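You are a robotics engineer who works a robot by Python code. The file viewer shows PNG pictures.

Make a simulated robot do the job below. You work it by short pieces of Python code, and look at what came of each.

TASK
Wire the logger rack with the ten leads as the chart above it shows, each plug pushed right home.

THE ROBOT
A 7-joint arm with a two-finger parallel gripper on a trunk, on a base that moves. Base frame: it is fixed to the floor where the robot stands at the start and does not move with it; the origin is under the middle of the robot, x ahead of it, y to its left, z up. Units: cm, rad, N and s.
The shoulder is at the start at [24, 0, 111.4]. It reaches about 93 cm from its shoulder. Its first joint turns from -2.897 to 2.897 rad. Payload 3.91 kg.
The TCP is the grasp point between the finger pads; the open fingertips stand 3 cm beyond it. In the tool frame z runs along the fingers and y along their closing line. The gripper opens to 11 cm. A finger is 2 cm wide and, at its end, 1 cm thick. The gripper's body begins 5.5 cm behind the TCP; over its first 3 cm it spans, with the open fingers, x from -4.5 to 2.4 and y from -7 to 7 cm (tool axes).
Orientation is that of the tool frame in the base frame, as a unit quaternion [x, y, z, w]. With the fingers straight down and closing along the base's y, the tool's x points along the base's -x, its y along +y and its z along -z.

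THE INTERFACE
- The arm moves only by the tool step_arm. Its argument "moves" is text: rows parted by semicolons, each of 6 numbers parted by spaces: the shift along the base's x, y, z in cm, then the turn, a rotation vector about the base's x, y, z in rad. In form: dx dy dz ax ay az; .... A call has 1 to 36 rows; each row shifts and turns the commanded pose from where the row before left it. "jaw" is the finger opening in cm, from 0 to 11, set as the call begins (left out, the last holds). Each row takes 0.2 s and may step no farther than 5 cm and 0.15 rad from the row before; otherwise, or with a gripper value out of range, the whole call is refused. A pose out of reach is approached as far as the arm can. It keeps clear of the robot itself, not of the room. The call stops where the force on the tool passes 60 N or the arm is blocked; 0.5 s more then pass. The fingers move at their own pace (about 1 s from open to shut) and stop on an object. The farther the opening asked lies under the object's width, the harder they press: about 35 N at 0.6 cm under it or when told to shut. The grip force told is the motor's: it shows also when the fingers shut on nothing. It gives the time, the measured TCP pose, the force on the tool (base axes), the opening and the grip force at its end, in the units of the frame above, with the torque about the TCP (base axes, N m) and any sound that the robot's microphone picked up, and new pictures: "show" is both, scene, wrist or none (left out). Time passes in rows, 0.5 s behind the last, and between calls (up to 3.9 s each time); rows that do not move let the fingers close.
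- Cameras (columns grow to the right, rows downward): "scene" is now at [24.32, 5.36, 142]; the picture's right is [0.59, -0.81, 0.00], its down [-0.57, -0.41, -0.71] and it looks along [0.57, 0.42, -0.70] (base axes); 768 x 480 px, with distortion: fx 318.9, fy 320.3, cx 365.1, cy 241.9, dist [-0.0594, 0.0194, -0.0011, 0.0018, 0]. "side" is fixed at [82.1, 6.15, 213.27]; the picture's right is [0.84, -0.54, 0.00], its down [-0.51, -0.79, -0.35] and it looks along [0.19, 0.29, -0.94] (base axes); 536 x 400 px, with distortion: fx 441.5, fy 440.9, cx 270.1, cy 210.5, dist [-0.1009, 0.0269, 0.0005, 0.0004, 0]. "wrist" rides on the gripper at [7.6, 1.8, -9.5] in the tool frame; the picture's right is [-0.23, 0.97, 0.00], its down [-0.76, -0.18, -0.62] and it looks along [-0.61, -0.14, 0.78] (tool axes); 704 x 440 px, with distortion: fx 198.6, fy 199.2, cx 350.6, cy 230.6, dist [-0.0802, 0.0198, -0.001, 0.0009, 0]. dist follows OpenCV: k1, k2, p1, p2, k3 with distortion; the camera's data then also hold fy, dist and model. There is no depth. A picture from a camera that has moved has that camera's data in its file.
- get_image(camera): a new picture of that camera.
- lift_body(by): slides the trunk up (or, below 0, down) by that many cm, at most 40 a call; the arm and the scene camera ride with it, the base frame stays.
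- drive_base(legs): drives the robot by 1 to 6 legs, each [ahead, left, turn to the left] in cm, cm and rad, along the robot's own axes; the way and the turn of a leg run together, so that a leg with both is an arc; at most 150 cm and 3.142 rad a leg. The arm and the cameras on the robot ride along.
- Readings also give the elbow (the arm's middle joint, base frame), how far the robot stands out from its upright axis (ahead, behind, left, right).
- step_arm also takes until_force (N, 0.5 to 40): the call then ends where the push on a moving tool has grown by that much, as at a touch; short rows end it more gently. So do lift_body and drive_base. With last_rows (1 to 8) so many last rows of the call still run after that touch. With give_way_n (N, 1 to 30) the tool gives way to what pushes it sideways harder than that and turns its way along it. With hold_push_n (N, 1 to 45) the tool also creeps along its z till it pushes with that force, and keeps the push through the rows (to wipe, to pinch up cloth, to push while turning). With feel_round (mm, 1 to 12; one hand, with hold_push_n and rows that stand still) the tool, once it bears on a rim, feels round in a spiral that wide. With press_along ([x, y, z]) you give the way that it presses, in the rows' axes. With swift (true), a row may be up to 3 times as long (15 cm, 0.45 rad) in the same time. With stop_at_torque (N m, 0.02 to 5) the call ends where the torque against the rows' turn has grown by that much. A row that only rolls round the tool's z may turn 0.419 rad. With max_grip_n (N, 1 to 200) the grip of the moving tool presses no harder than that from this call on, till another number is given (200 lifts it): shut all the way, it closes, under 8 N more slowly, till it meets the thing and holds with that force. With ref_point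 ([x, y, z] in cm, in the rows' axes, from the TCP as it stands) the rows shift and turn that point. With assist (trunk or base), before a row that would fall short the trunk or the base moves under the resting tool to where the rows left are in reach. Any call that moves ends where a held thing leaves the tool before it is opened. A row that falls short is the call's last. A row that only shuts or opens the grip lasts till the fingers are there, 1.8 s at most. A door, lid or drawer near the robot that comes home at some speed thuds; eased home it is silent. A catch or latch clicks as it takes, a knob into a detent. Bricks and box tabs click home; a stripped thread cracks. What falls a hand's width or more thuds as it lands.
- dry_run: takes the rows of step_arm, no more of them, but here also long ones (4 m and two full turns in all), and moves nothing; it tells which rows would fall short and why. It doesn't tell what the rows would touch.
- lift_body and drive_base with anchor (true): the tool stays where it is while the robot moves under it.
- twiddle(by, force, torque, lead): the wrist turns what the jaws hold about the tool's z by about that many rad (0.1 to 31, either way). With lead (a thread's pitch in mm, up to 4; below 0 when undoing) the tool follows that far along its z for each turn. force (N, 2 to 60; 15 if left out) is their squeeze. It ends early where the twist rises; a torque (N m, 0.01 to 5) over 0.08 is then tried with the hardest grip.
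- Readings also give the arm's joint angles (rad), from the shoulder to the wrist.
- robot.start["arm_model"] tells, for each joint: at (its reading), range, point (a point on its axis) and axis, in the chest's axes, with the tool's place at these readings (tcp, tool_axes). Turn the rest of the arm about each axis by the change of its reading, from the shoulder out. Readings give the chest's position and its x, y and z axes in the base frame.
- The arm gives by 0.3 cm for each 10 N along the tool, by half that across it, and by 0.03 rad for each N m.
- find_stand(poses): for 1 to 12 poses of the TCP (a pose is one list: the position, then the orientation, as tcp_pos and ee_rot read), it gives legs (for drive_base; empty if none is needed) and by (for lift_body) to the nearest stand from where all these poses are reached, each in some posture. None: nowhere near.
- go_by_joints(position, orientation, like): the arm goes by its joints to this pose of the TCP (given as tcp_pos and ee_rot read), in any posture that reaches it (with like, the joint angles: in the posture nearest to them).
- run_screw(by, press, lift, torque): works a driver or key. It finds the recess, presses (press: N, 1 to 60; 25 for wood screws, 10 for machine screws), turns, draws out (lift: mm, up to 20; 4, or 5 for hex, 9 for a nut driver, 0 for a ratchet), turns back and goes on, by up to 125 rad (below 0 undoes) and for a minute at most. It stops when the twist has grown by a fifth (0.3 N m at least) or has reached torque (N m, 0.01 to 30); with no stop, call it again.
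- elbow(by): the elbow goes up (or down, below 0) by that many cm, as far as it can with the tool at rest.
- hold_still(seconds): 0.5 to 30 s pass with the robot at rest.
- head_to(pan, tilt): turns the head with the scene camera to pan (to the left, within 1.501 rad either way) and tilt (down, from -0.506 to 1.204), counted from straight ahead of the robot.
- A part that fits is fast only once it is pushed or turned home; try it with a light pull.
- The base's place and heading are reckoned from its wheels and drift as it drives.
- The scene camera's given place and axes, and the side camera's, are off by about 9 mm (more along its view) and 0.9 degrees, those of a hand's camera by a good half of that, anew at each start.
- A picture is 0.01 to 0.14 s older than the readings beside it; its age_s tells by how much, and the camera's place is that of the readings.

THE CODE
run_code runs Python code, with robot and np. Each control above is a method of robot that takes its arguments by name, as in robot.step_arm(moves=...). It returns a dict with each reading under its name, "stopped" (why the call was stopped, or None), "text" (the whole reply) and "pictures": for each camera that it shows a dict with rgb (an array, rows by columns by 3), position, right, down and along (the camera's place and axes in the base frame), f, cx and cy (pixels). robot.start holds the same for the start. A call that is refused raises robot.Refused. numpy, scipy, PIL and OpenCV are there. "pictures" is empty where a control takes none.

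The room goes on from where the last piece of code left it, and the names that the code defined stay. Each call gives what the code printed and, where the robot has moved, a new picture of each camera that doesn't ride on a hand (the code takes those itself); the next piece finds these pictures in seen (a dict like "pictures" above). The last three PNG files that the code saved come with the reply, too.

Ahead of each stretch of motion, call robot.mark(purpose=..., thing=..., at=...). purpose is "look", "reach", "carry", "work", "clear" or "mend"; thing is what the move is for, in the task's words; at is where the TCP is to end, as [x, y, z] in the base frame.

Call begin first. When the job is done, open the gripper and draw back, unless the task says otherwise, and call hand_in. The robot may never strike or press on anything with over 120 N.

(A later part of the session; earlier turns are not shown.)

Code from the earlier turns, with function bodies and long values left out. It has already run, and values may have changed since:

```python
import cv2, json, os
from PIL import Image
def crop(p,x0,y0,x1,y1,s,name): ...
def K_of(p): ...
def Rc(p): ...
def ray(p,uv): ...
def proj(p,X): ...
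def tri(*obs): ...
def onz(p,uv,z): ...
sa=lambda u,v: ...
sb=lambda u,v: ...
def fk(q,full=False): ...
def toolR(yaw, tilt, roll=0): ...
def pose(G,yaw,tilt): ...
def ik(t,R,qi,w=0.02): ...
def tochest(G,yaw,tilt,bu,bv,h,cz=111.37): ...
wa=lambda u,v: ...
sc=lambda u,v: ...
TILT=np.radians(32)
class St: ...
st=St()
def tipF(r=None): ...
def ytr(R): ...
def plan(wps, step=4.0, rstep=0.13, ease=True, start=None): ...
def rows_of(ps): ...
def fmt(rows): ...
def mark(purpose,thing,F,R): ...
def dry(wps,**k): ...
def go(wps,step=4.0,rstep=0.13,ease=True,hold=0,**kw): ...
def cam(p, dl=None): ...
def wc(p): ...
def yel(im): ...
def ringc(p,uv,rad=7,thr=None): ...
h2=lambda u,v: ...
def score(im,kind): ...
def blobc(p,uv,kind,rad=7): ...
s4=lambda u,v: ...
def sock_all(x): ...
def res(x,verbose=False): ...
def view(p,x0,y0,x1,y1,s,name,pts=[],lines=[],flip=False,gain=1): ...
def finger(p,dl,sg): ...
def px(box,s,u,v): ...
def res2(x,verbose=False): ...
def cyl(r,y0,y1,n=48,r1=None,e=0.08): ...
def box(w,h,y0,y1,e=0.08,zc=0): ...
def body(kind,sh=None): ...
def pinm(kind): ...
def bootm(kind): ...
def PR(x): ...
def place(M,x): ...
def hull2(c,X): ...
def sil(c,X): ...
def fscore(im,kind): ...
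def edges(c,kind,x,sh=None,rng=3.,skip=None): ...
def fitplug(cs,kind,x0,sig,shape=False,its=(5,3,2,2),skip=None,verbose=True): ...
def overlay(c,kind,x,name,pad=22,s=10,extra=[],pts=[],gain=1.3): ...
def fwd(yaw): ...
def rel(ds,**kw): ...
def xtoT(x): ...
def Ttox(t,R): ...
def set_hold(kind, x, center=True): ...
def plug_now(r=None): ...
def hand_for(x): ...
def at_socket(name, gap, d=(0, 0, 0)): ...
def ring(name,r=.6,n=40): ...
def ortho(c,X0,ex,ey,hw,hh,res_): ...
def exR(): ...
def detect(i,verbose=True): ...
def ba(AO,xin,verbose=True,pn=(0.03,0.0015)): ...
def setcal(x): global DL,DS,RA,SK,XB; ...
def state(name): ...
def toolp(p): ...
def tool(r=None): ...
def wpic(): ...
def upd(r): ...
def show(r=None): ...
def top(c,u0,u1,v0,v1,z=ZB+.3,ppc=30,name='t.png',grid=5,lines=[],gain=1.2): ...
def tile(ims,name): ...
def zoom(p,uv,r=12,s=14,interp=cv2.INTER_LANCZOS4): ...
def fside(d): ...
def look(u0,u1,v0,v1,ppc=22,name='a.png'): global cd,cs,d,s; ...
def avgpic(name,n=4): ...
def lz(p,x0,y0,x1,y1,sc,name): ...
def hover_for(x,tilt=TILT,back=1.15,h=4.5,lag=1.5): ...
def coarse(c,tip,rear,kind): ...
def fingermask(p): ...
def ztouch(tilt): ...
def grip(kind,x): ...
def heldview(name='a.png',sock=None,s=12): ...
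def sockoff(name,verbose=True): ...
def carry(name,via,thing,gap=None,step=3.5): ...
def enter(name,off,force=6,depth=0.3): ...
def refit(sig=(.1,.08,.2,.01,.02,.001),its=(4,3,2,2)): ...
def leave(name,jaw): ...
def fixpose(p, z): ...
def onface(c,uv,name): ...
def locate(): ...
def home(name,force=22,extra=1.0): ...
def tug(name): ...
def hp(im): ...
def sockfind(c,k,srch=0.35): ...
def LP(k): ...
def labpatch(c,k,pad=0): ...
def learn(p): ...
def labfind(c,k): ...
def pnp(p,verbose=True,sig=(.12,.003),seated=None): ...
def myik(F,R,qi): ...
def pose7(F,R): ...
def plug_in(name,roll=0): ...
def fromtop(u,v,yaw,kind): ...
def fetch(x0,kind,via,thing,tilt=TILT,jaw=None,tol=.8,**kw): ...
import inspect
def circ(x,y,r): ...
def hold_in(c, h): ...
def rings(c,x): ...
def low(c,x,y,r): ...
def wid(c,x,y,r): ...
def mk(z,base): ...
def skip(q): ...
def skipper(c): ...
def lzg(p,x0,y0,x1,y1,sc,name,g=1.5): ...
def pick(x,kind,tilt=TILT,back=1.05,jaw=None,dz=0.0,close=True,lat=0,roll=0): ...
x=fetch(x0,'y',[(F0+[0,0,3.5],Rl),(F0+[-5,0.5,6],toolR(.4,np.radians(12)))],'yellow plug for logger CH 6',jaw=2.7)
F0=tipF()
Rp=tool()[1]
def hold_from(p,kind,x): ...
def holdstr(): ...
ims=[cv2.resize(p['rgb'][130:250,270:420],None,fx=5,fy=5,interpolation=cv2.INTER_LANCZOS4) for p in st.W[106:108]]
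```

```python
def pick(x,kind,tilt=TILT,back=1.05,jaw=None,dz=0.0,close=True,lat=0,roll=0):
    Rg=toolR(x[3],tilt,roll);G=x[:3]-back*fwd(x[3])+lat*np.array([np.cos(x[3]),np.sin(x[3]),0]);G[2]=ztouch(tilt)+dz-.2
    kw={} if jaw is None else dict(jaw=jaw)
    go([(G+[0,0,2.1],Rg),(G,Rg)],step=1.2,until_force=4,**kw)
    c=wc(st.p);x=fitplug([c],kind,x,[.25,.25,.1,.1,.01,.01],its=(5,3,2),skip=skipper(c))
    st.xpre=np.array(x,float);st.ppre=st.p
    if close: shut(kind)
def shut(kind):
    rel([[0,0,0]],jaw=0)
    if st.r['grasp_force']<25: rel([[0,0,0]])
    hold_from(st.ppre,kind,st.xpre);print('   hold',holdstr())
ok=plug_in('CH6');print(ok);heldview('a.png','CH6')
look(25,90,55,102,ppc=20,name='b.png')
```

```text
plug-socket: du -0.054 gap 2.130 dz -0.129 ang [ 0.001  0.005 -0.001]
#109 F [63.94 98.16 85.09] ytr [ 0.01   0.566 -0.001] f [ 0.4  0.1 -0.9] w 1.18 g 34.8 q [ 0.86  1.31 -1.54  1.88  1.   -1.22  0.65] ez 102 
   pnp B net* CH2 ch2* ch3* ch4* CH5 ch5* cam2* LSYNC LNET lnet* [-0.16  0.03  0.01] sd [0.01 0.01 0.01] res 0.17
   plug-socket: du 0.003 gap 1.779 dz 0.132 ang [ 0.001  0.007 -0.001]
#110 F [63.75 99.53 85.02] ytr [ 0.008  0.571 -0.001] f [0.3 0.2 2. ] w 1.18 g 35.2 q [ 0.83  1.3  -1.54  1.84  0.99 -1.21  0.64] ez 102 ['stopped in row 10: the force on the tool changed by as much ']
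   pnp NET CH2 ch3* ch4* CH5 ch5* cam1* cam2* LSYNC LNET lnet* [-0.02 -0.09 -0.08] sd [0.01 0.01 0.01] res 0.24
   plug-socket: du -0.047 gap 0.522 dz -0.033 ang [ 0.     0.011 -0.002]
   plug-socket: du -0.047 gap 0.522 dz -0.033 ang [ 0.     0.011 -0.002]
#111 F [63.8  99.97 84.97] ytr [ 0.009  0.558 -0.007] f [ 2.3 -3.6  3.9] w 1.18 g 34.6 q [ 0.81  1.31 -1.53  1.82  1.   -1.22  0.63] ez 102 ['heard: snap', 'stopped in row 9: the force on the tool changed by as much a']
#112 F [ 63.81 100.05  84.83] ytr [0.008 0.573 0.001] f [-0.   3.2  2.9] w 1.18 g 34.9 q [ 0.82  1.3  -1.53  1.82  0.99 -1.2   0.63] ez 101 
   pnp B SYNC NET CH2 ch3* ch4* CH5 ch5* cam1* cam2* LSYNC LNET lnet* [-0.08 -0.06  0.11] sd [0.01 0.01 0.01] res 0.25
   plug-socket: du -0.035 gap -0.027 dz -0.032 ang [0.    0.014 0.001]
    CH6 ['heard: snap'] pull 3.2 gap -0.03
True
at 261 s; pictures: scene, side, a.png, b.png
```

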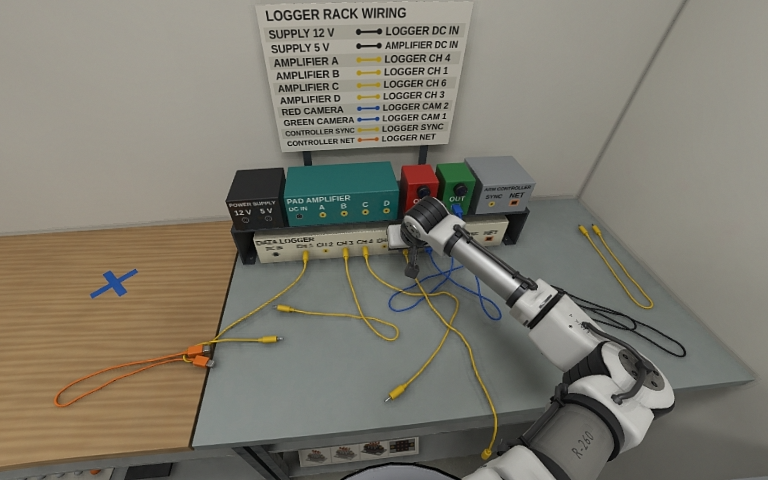

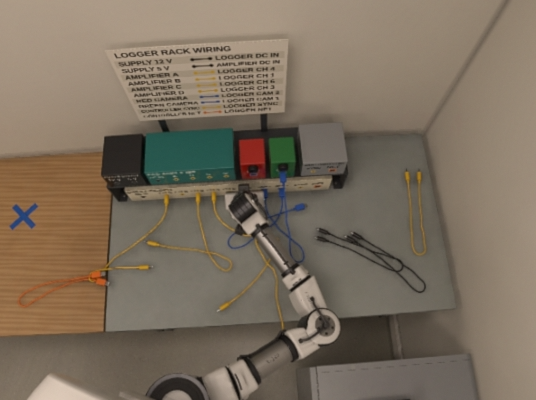

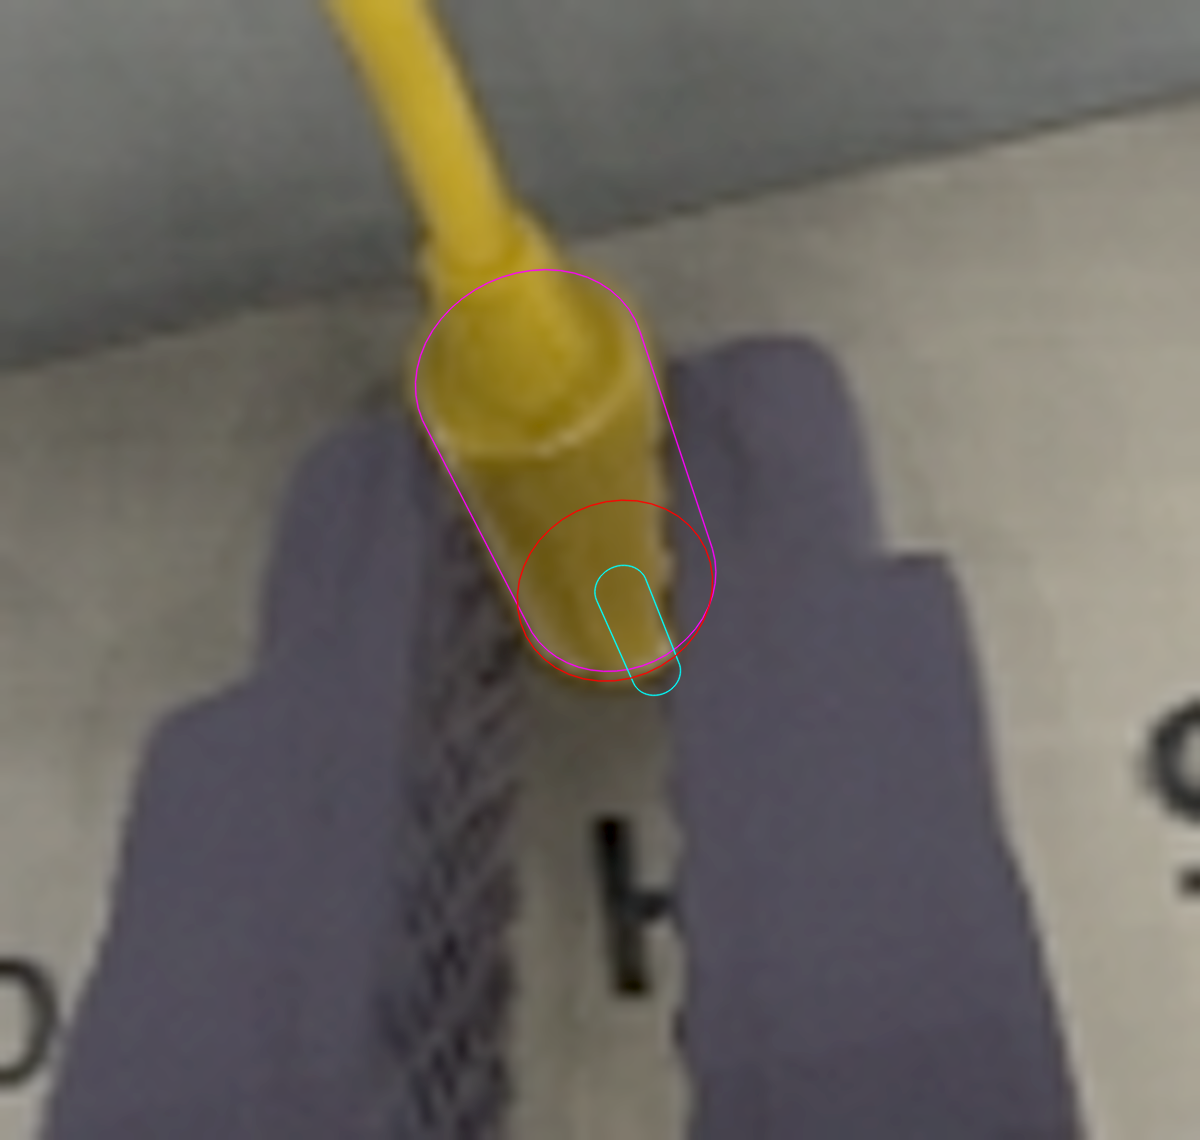

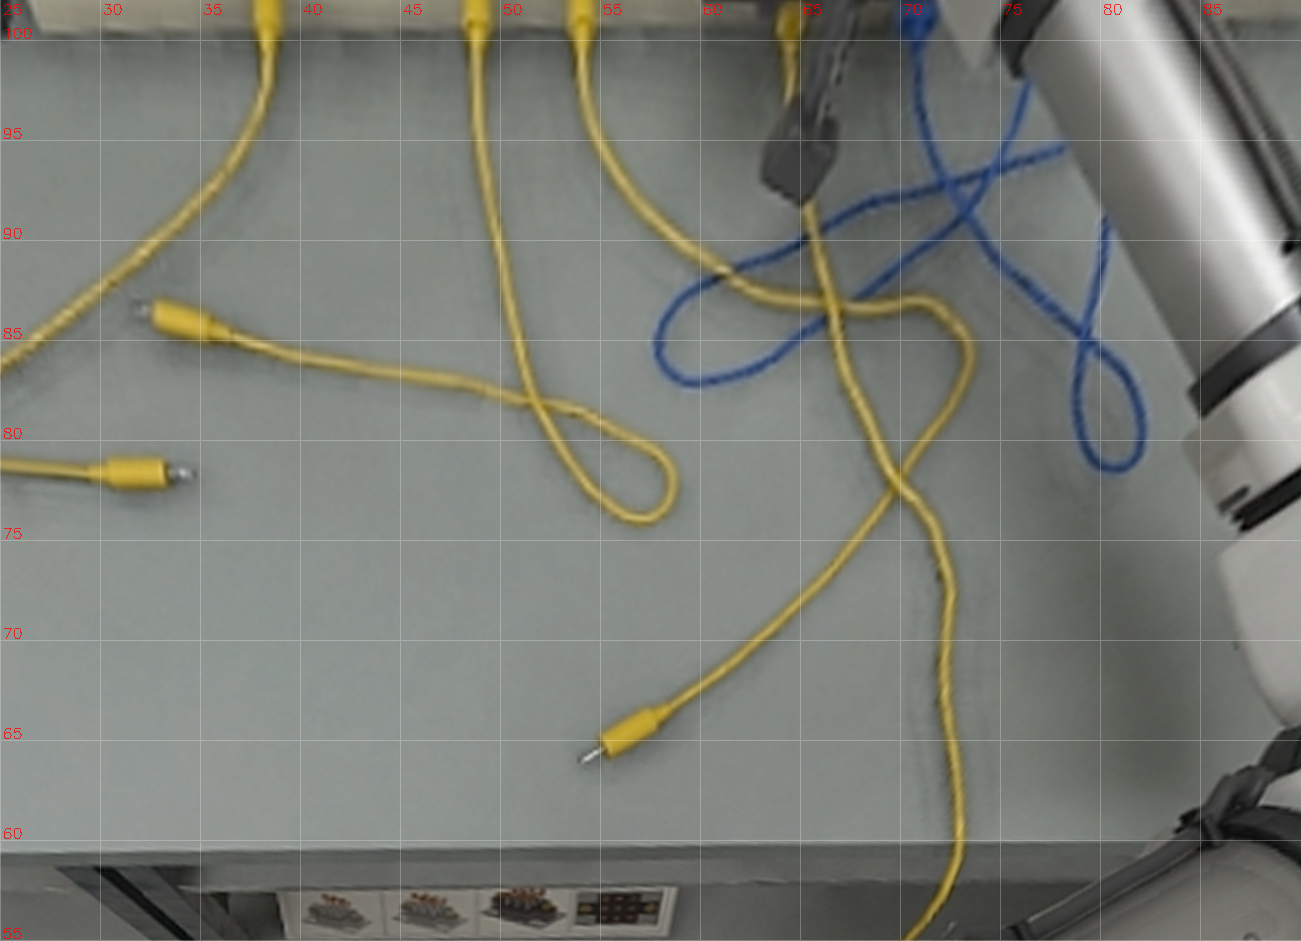

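```python
x0=fromtop(34.1,86.1,1.28,'y')
wp=leave('CH6',2.65)+[(np.array([50,86,91.]),toolR(.7,TILT))]
x=fetch(x0,'y',wp,'free plug of the CH 3 lead');print(x)
```

```text
#113 F [ 63.82 100.04  84.82] ytr [0.008 0.574 0.002] f [-0.   0.6  0.3] w 2.68 g 0.1 q [ 0.82  1.3  -1.53  1.82  0.99 -1.2   0.63] ez 102 
#114 F [35.31 85.65 87.21] ytr [ 1.273  0.548 -0.003] f [ 0.3  0.1 -0.7] w 2.68 g 0.2 q [ 0.58  1.31 -1.53  2.09  1.46 -1.19 -0.2 ] ez 102 
   pnp A LDC ldc* ch1* CH2 ch2* [ 0.03 -0.09 -0.08] sd [0.04 0.03 0.04] res 0.25
fit [32.882 86.119 82.68   1.292  0.    -0.   ] n [67] med 0.06
[32.882 86.119 82.68   1.292  0.    -0.   ]
at 266 s; pictures: scene, side, b.png
```

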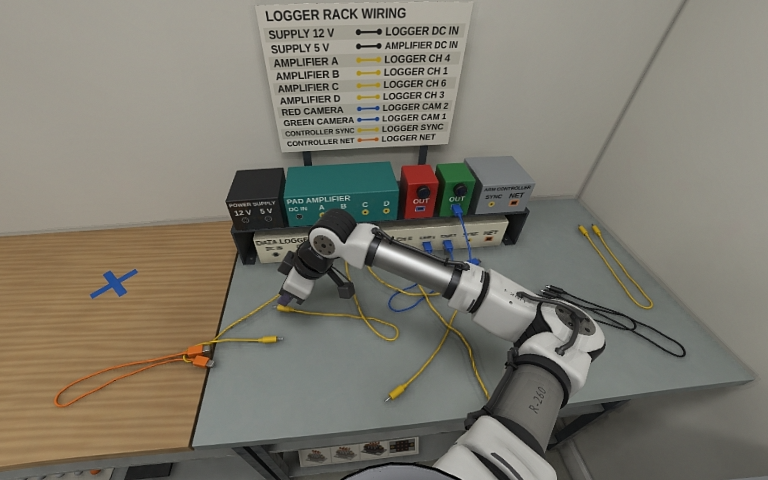

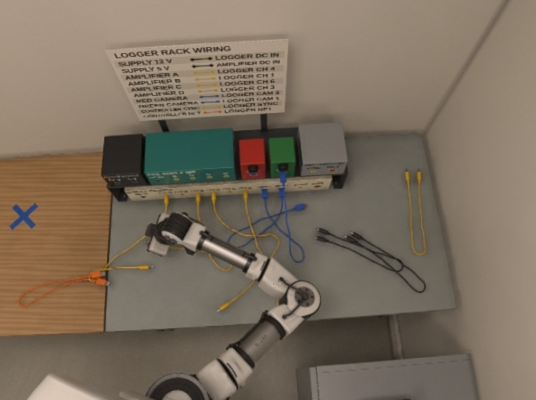

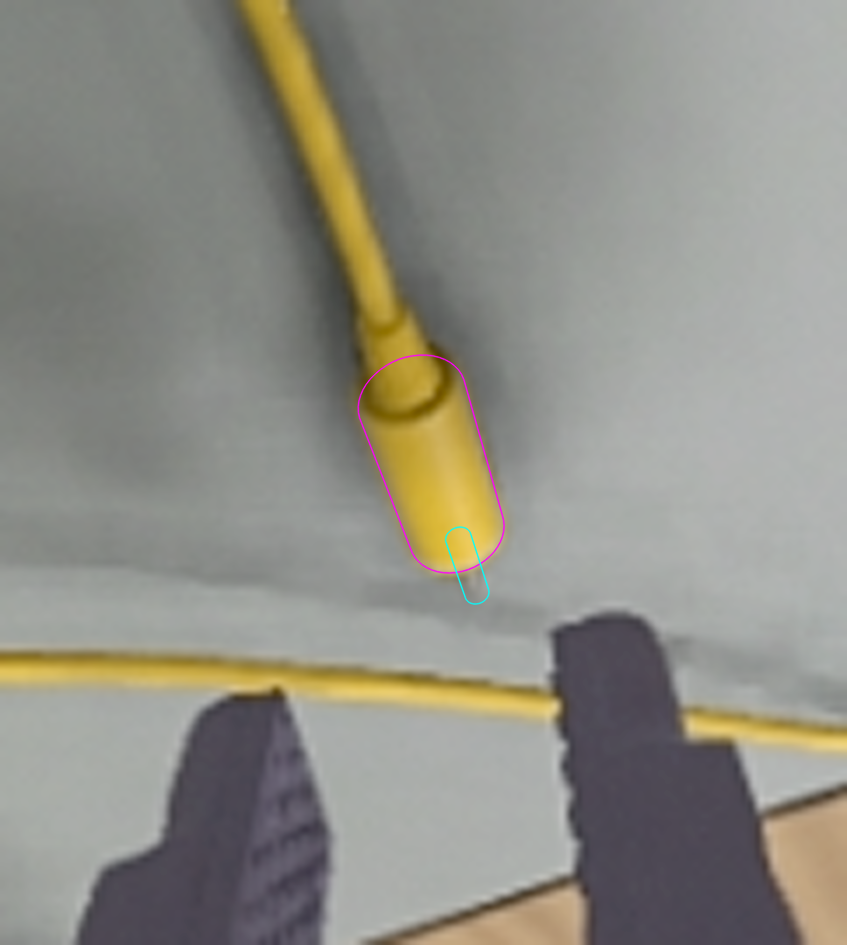

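```python
pick(x,'y')
F0=tipF();Rp=tool()[1]
carry('D',[(F0+[.3,0,3],Rp),(np.array([40,88,93.]),toolR(.9,TILT)),(np.array([50,91.5,97.5]),toolR(.35,TILT))],'yellow lead')
locate();refit();print(holdstr());state('D');heldview('a.png','D')
```

```text
#115 F [34.02 86.   82.65] ytr [1.29  0.567 0.001] f [ 0.8 -0.   0.6] w 2.68 g 0.0 q [ 0.57  1.25 -1.62  2.05  1.39 -1.13 -0.24] ez 100 ['stopped in row 6: the force on the tool changed by as much a']
fit [32.661 86.367 82.726  1.296  0.001  0.   ] n [69] med 0.12
#116 F [34.02 86.   82.65] ytr [1.29  0.567 0.001] f [0.2 0.2 0.2] w 1.13 g 35.1 q [ 0.57  1.25 -1.62  2.05  1.39 -1.13 -0.24] ez 100 
   hold [0.   1.4  0.08]
#117 F [58.95 97.1  96.3 ] ytr [0.015 0.565 0.   ] f [-0.   0.2 -0.1] w 1.12 g 35.1 q [ 0.77  1.48 -1.37  1.97  1.17 -1.38  0.77] ez 109 
   plug-socket: du 0.060 gap 2.352 dz -0.165 ang [ 0.006 -0.001  0.   ]
   pnp ADC A B C c* RED red* green* SYNC NET net* LDC ldc* ch1* CH2 ch3* ch4* CH5 ch6* cam1* cam2* LSYNC LNET [-0.17  0.04  0.03] sd [0.01 0.01 0.01] res 1.23
   refit delta [ 0.139 -0.02   0.     0.003  0.    -0.   ]
[0.14 1.38 0.07]
   plug-socket: du 0.029 gap 2.333 dz -0.133 ang [ 0.01  -0.001 -0.001]
at 273 s; pictures: scene, side, a.png
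```

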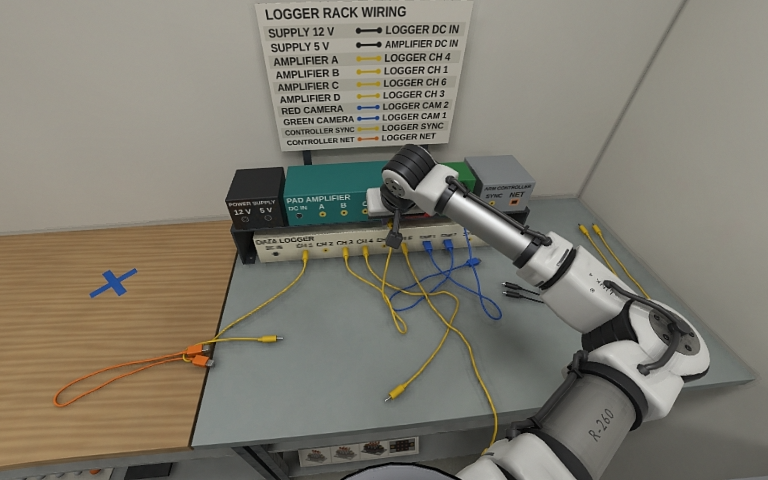

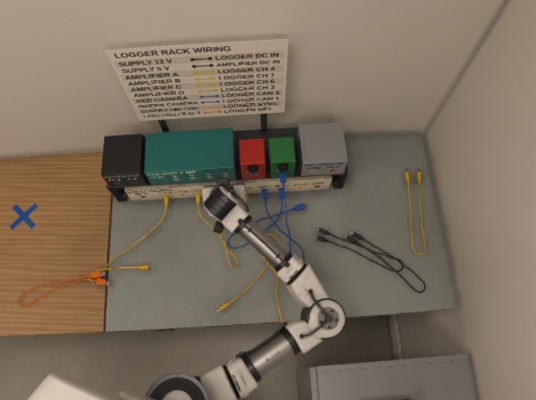

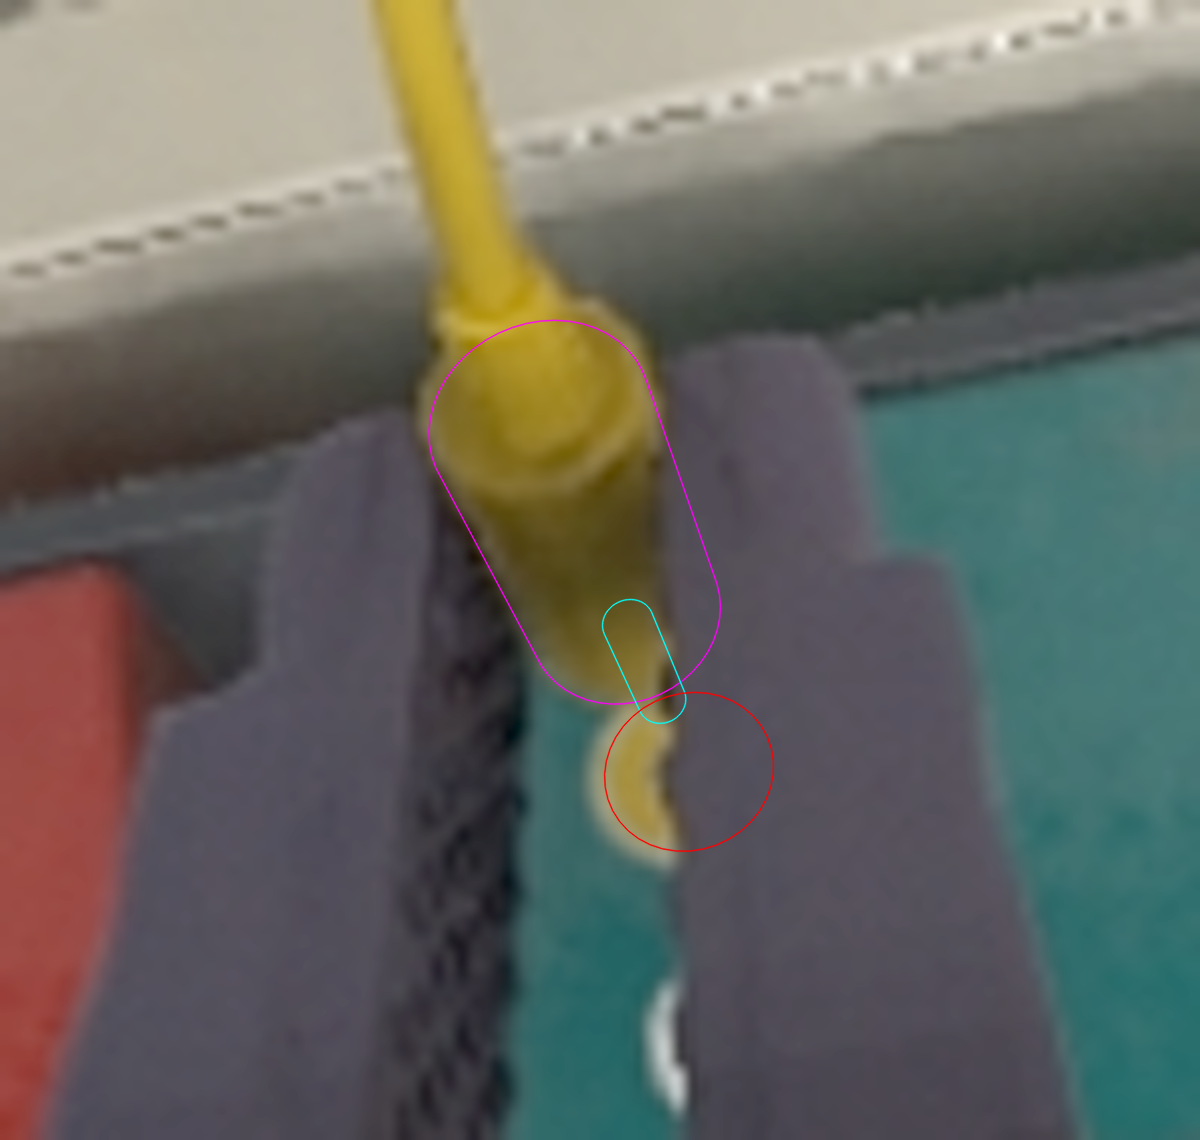

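```python
c=wc(st.ppre);t,R=toolp(st.ppre);Fz=(t+3*R[:,2])[2];x0=st.xpre.copy();x0[2]=Fz+.17
xx=fitplug([c],'y',x0,[.3,.3,.02,.1,.01,.01],its=(5,3,2),skip=skipper(c));hold_from(st.ppre,'y',xx);print(holdstr())
refit(sig=(.1,.08,.1,.01,.06,.001),its=(5,4,3,2,2));print(holdstr());state('D');heldview('a.png','D')
```

```text
numpy/_core/fromnumeric.py:3860: RuntimeWarning: Mean of empty slice.
  return _methods._mean(a, axis=axis, dtype=dtype,
numpy/_core/_methods.py:144: RuntimeWarning: invalid value encountered in scalar divide
  ret = ret.dtype.type(ret / rcount)
fit [32.661 86.367 82.818  1.296  0.001  0.   ] n [0] med nan
[0.   1.41 0.17]
   refit delta [ 0.125 -0.039 -0.063  0.004  0.002 -0.   ]
[0.12 1.36 0.1 ]
   plug-socket: du 0.015 gap 2.351 dz -0.105 ang [ 0.011  0.001 -0.001]
at 273 s; pictures: a.png
```

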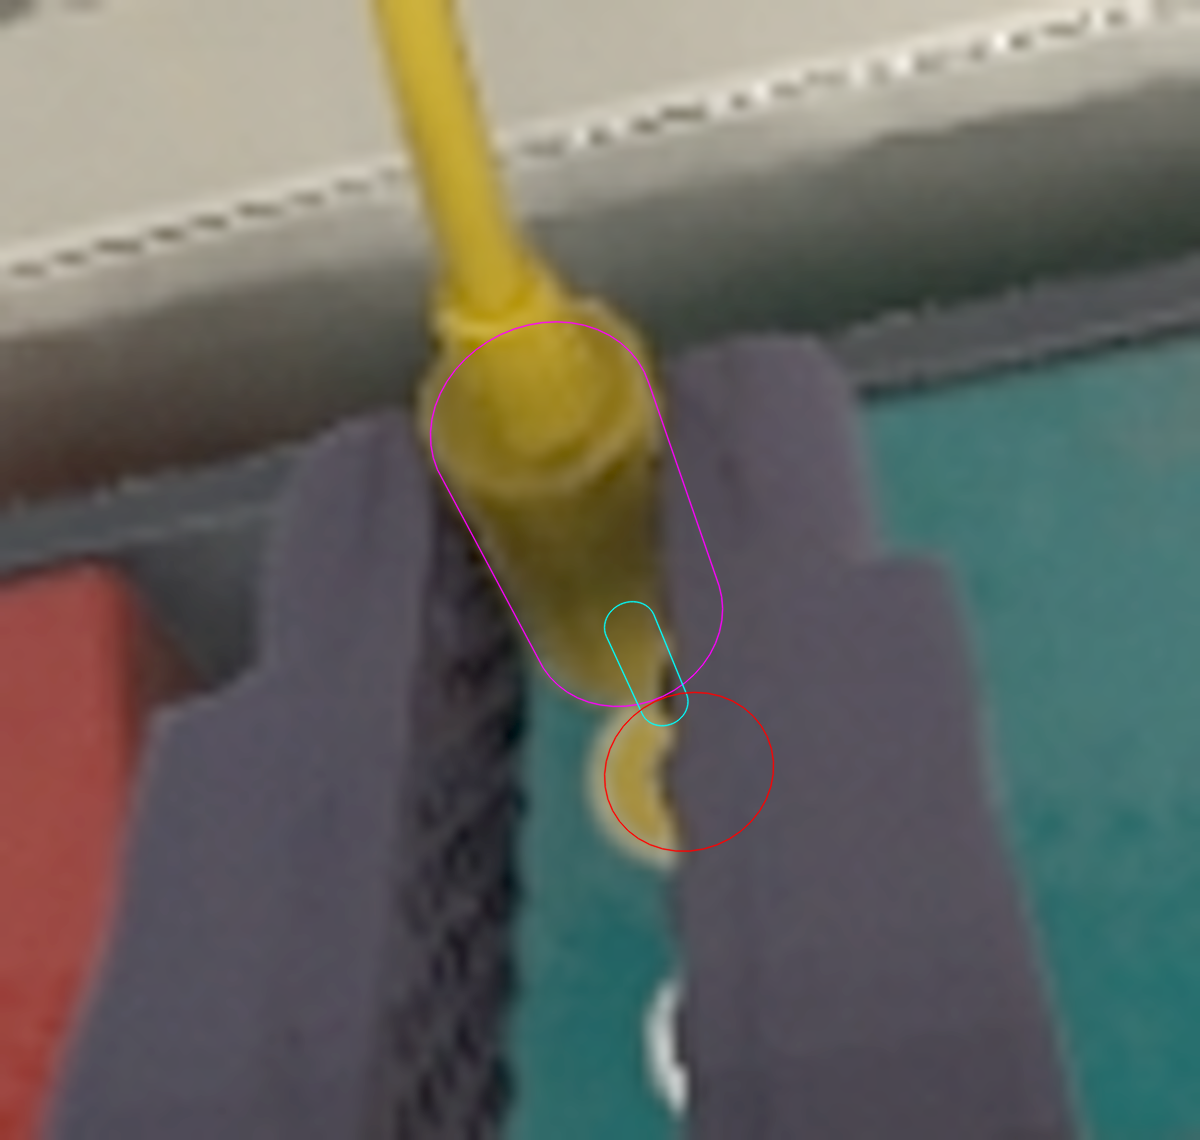

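```python
def skipper(c,p=None):
    t,R=tool() if p is None else toolp(p);w=(st.r['width'] if p is None else 2.68)/2+.1;e=proj(c,np.array([[.9,w,2.9],[1,w,-2]])@R.T+t)
    return lambda q: q[1]>e[0,1]-2 and q[0]>e[0,0]+(q[1]-e[0,1])*(e[1,0]-e[0,0])/(e[1,1]-e[0,1])-3
c=wc(st.ppre)
for zr in (0.05,.17,.3):
    x0=st.xpre.copy();x0[2]=Fz+zr
    xx=fitplug([c],'y',x0,[.3,.3,.02,.1,.01,.01],its=(5,3,2),skip=skipper(c,st.ppre));hold_from(st.ppre,'y',xx);print(holdstr())
x0=st.xpre.copy();x0[2]=Fz+.17
xx=fitplug([c],'y',x0,[.3,.3,.02,.1,.01,.01],its=(5,3,2),skip=skipper(c,st.ppre));hold_from(st.ppre,'y',xx)
overlay(c,'y',xx,'b.png',pad=25,s=12)
refit(sig=(.1,.08,.1,.01,.03,.001),its=(5,4,3,2,2));print(holdstr());state('D');heldview('a.png','D')
```

```text
fit [32.6   86.392 82.698  1.295  0.003  0.   ] n [68] med 0.11
[0.   1.47 0.05]
fit [32.815 86.304 82.812  1.295  0.004  0.   ] n [70] med 0.19
[0.   1.24 0.16]
fit [33.04  86.215 82.936  1.294  0.003  0.   ] n [72] med 0.32
[0.   1.   0.29]
fit [32.815 86.304 82.812  1.295  0.004  0.   ] n [70] med 0.19
   refit delta [ 0.116 -0.027 -0.006  0.003  0.006 -0.   ]
[0.12 1.21 0.15]
   plug-socket: du 0.007 gap 2.505 dz -0.053 ang [ 0.009  0.007 -0.001]
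at 273 s; pictures: b.png, a.png
```

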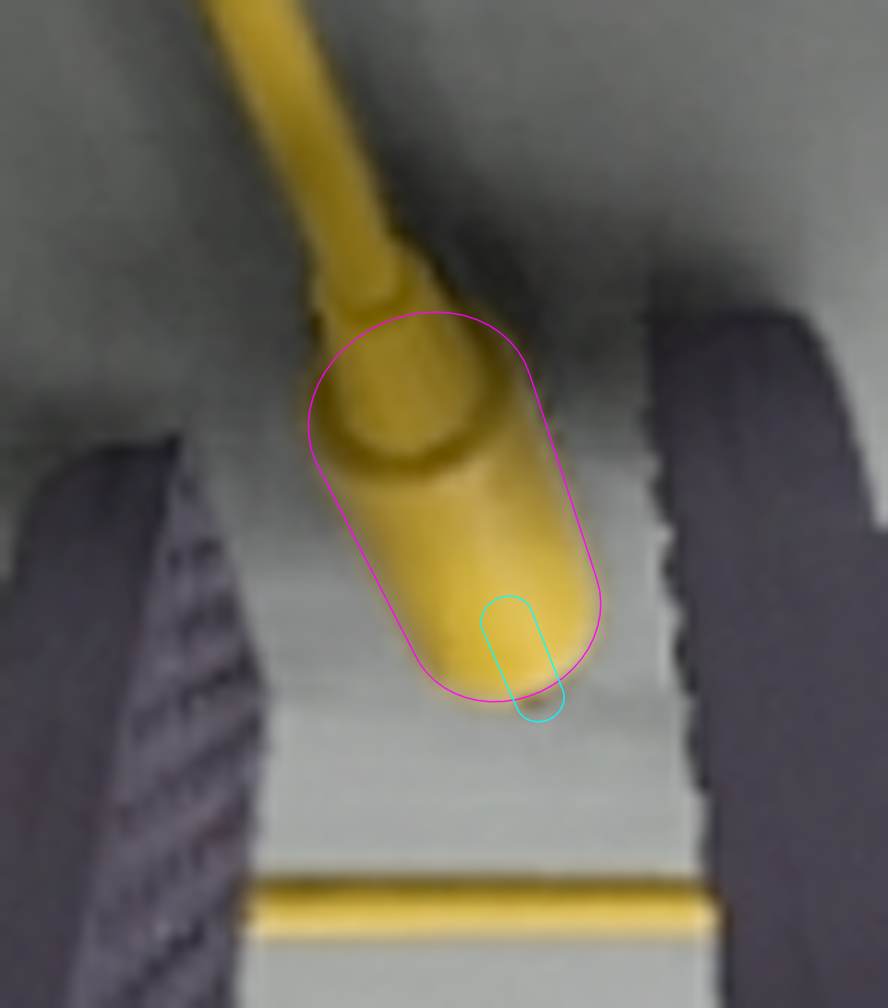

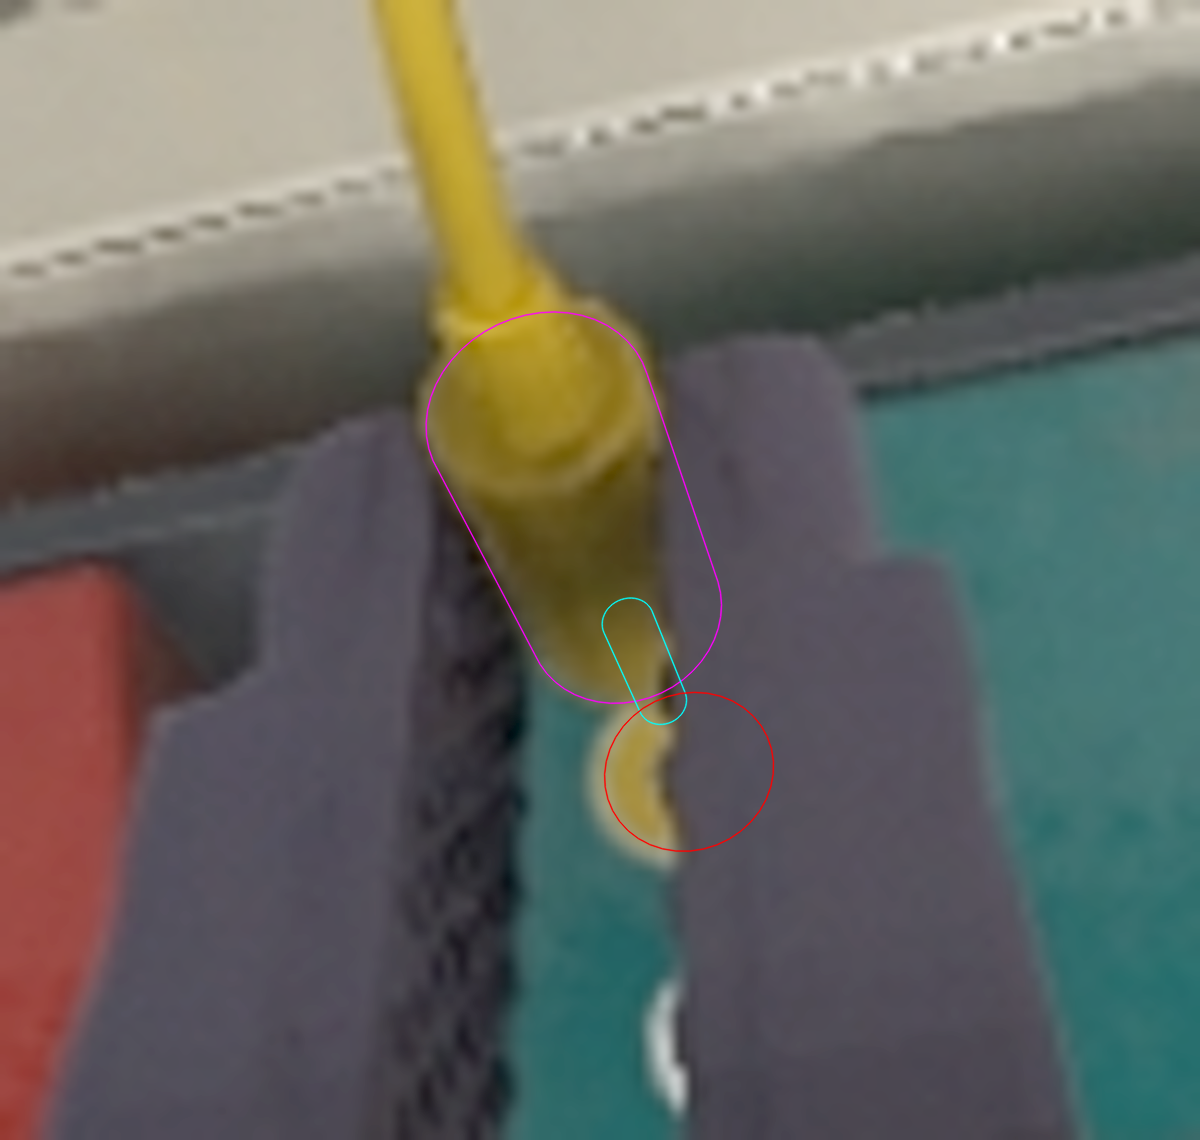

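```python
x0=st.xpre.copy();x0[2]=Fz+.12
xx=fitplug([c],'y',x0,[.3,.3,.02,.1,.01,.01],its=(5,3,2),skip=skipper(c,st.ppre));hold_from(st.ppre,'y',xx);refit();print(holdstr())
learn(st.p)
ok=plug_in('D');print(ok);heldview('a.png','D')
look(25,90,55,102,ppc=20,name='b.png')
```

```text
fit [32.719 86.343 82.764  1.295  0.003  0.   ] n [69] med 0.15
   refit delta [ 0.128 -0.019 -0.01   0.003  0.001 -0.   ]
[0.13 1.32 0.1 ]
   plug-socket: du 0.019 gap 2.395 dz -0.106 ang [ 0.01   0.001 -0.001]
#118 F [58.79 99.18 96.36] ytr [ 0.001  0.558 -0.001] f [ 1.5 -3.6 -2.1] w 1.12 g 34.9 q [ 0.72  1.48 -1.37  1.9   1.17 -1.39  0.76] ez 108 
   pnp A B C c* RED red* green* SYNC sync* NET net* ch1* CH2 ch3* ch4* CH5 ch6* cam1* cam2* LSYNC LNET [-0.06 -0.12  0.04] sd [0.01 0.01 0.01] res 0.21
   plug-socket: du 0.007 gap 0.478 dz -0.048 ang [-0.004 -0.007 -0.003]
   plug-socket: du 0.007 gap 0.478 dz -0.048 ang [-0.004 -0.007 -0.003]
#119 F [58.8  99.76 96.48] ytr [ 0.002  0.538 -0.004] f [  2.9 -26.7  -0.2] w 1.12 g 35.1 q [ 0.69  1.48 -1.37  1.85  1.18 -1.4   0.74] ez 109 ['heard: snap']
#120 F [58.74 99.77 96.38] ytr [-0.001  0.564 -0.003] f [ 4.1  1.4 -1.2] w 1.12 g 35.0 q [ 0.71  1.48 -1.38  1.88  1.15 -1.37  0.76] ez 109 
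   pnp ADC A B C c* RED red* green* SYNC sync* NET net* ch1* CH2 ch2* ch3* ch4* CH5 ch6* cam1* cam2* LSYNC LNET [-0.02 -0.06 -0.  ] sd [0.01 0.01 0.01] res 1.65
   plug-socket: du 0.004 gap -0.172 dz -0.061 ang [-0.007 -0.001 -0.005]
    D ['heard: snap'] pull 1.3 gap -0.17
True
at 278 s; pictures: scene, side, a.png, b.png
```

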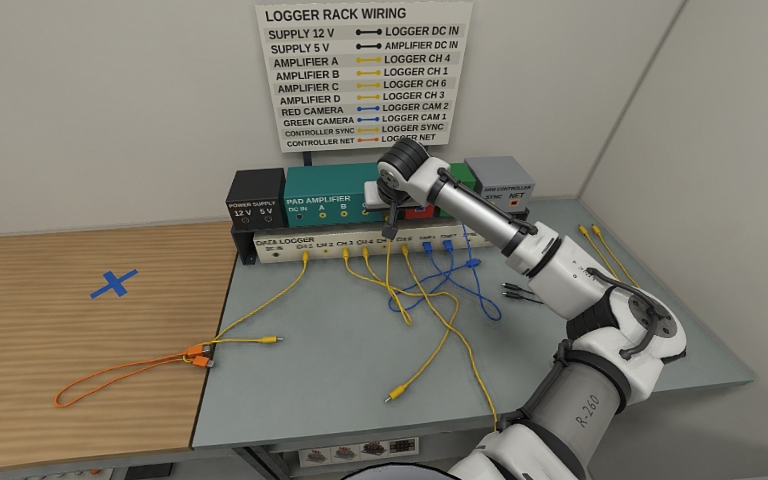

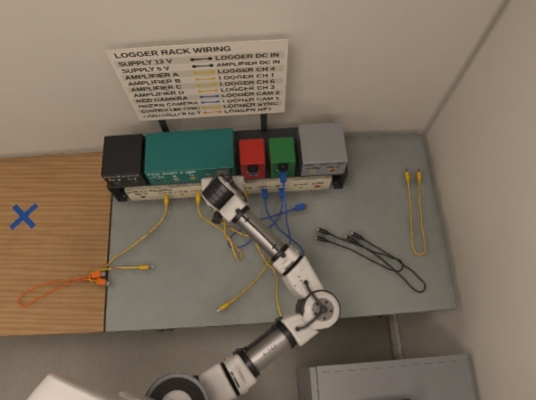

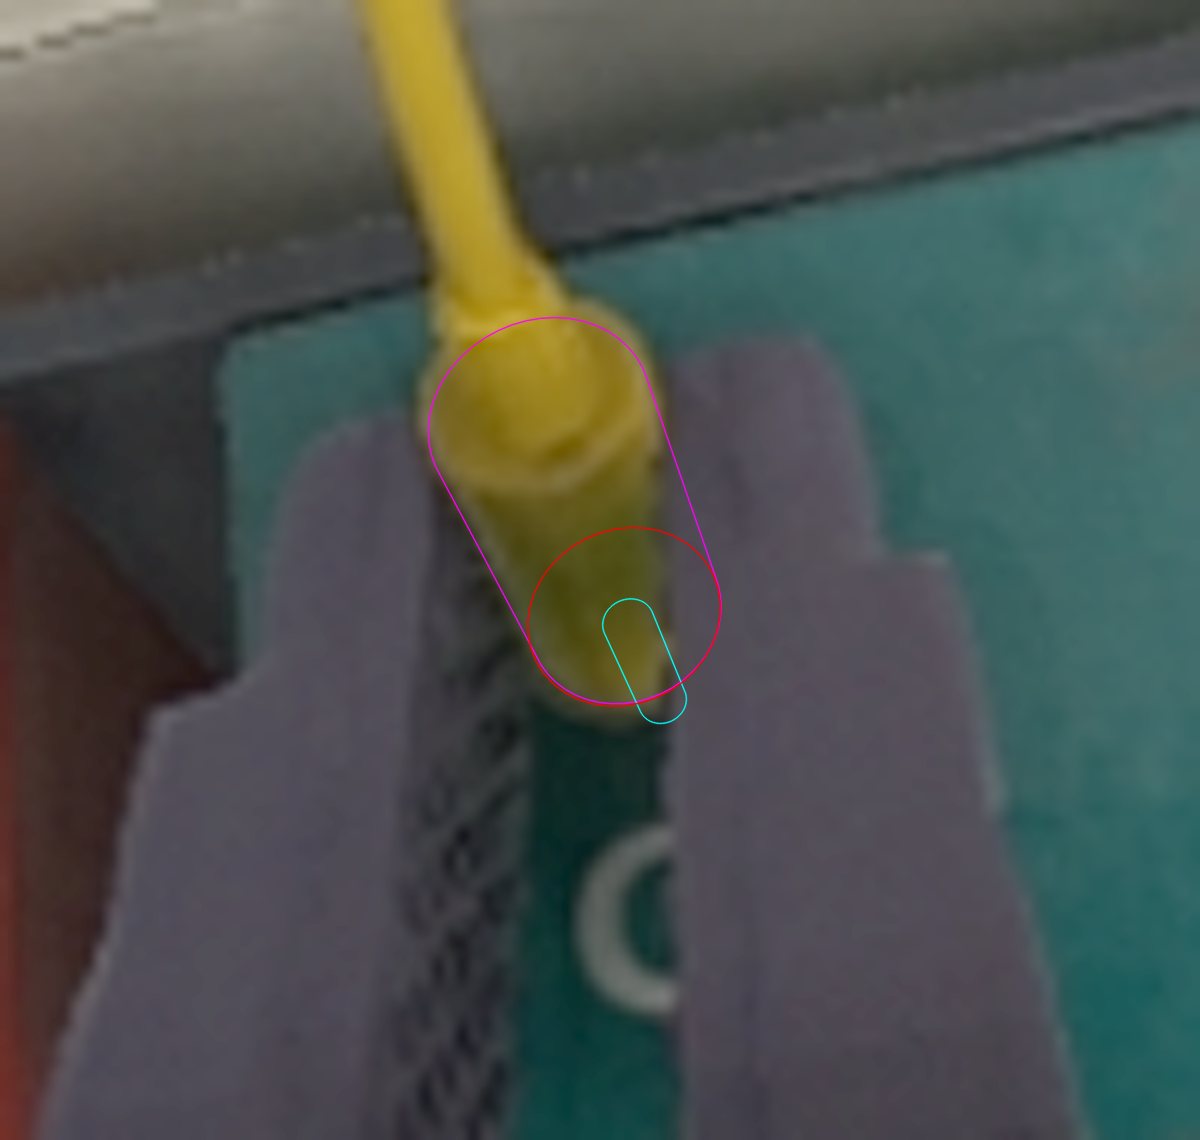

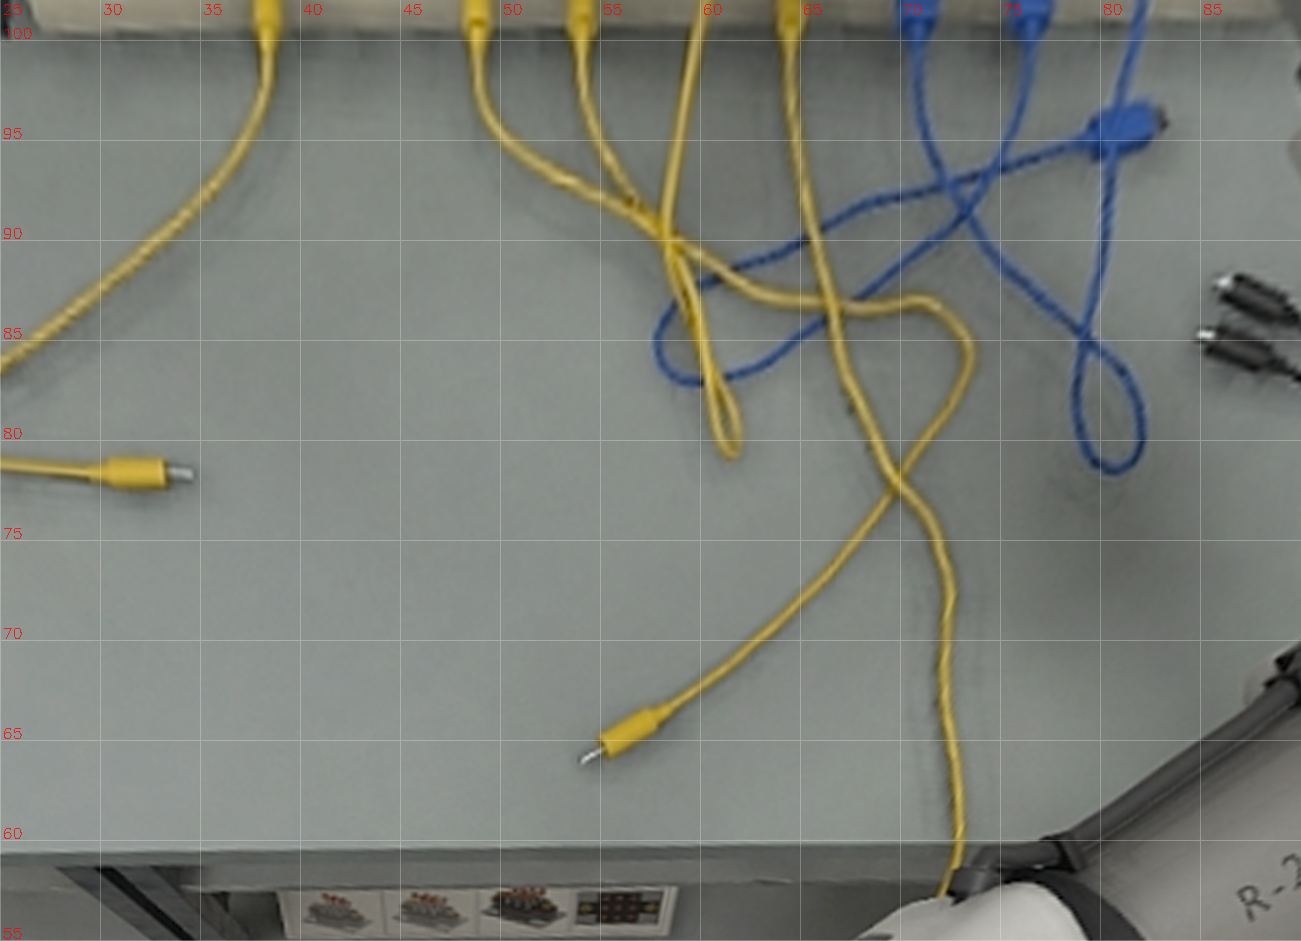

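```python
def pick(x,kind,tilt=TILT,back=1.05,jaw=None,dz=0.0,close=True,lat=0,roll=0):
    Rg=toolR(x[3],tilt,roll);G=x[:3]-back*fwd(x[3])+lat*np.array([np.cos(x[3]),np.sin(x[3]),0]);G[2]=ztouch(tilt)+dz-.2
    kw={} if jaw is None else dict(jaw=jaw)
    r=go([(G+[0,0,2.1],Rg),(G,Rg)],step=1.2,until_force=4,**kw);x=np.array(x,float);sz=.1
    if dz==0 and (r['stopped'] or r['contact_force'][2]>1.5): x[2]+=tipF()[2]-ztouch(tilt)-.05;sz=.02
    c=wc(st.p);x=fitplug([c],kind,x,[.25,.25,sz,.1,.01,.01],its=(5,3,2),skip=skipper(c))
    st.xpre=np.array(x,float);st.ppre=st.p
    if close: shut(kind)
x0=fromtop(56.4,65.4,2.15,'y')
wp=leave('D',2.65)+[(np.array([57,80,99.]),toolR(.8,TILT)),(np.array([58,69,91.]),toolR(1.9,TILT))]
x=fetch(x0,'y',wp,'free plug of the CH 4 lead');print(x)
```

```text
#121 F [58.75 99.77 96.39] ytr [-0.002  0.564 -0.003] f [ 0.7  0.3 -0.1] w 2.63 g 0.0 q [ 0.71  1.48 -1.38  1.88  1.15 -1.37  0.76] ez 109 
#122 F [57.49 65.93 87.04] ytr [ 2.16   0.556 -0.   ] f [ 0.2  0.3 -0.4] w 2.63 g 0.0 q [ 1.24  1.29 -1.56  2.26  1.92 -1.72 -1.47] ez 101 
   pnp LDC [-0.01 -0.    0.05] sd [0.11 0.1  0.1 ] res 0.02
fit [54.955 64.691 82.679  2.111 -0.     0.   ] n [65] med 0.15
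[54.955 64.691 82.679  2.111 -0.     0.   ]
at 284 s; pictures: scene, side, b.png
```

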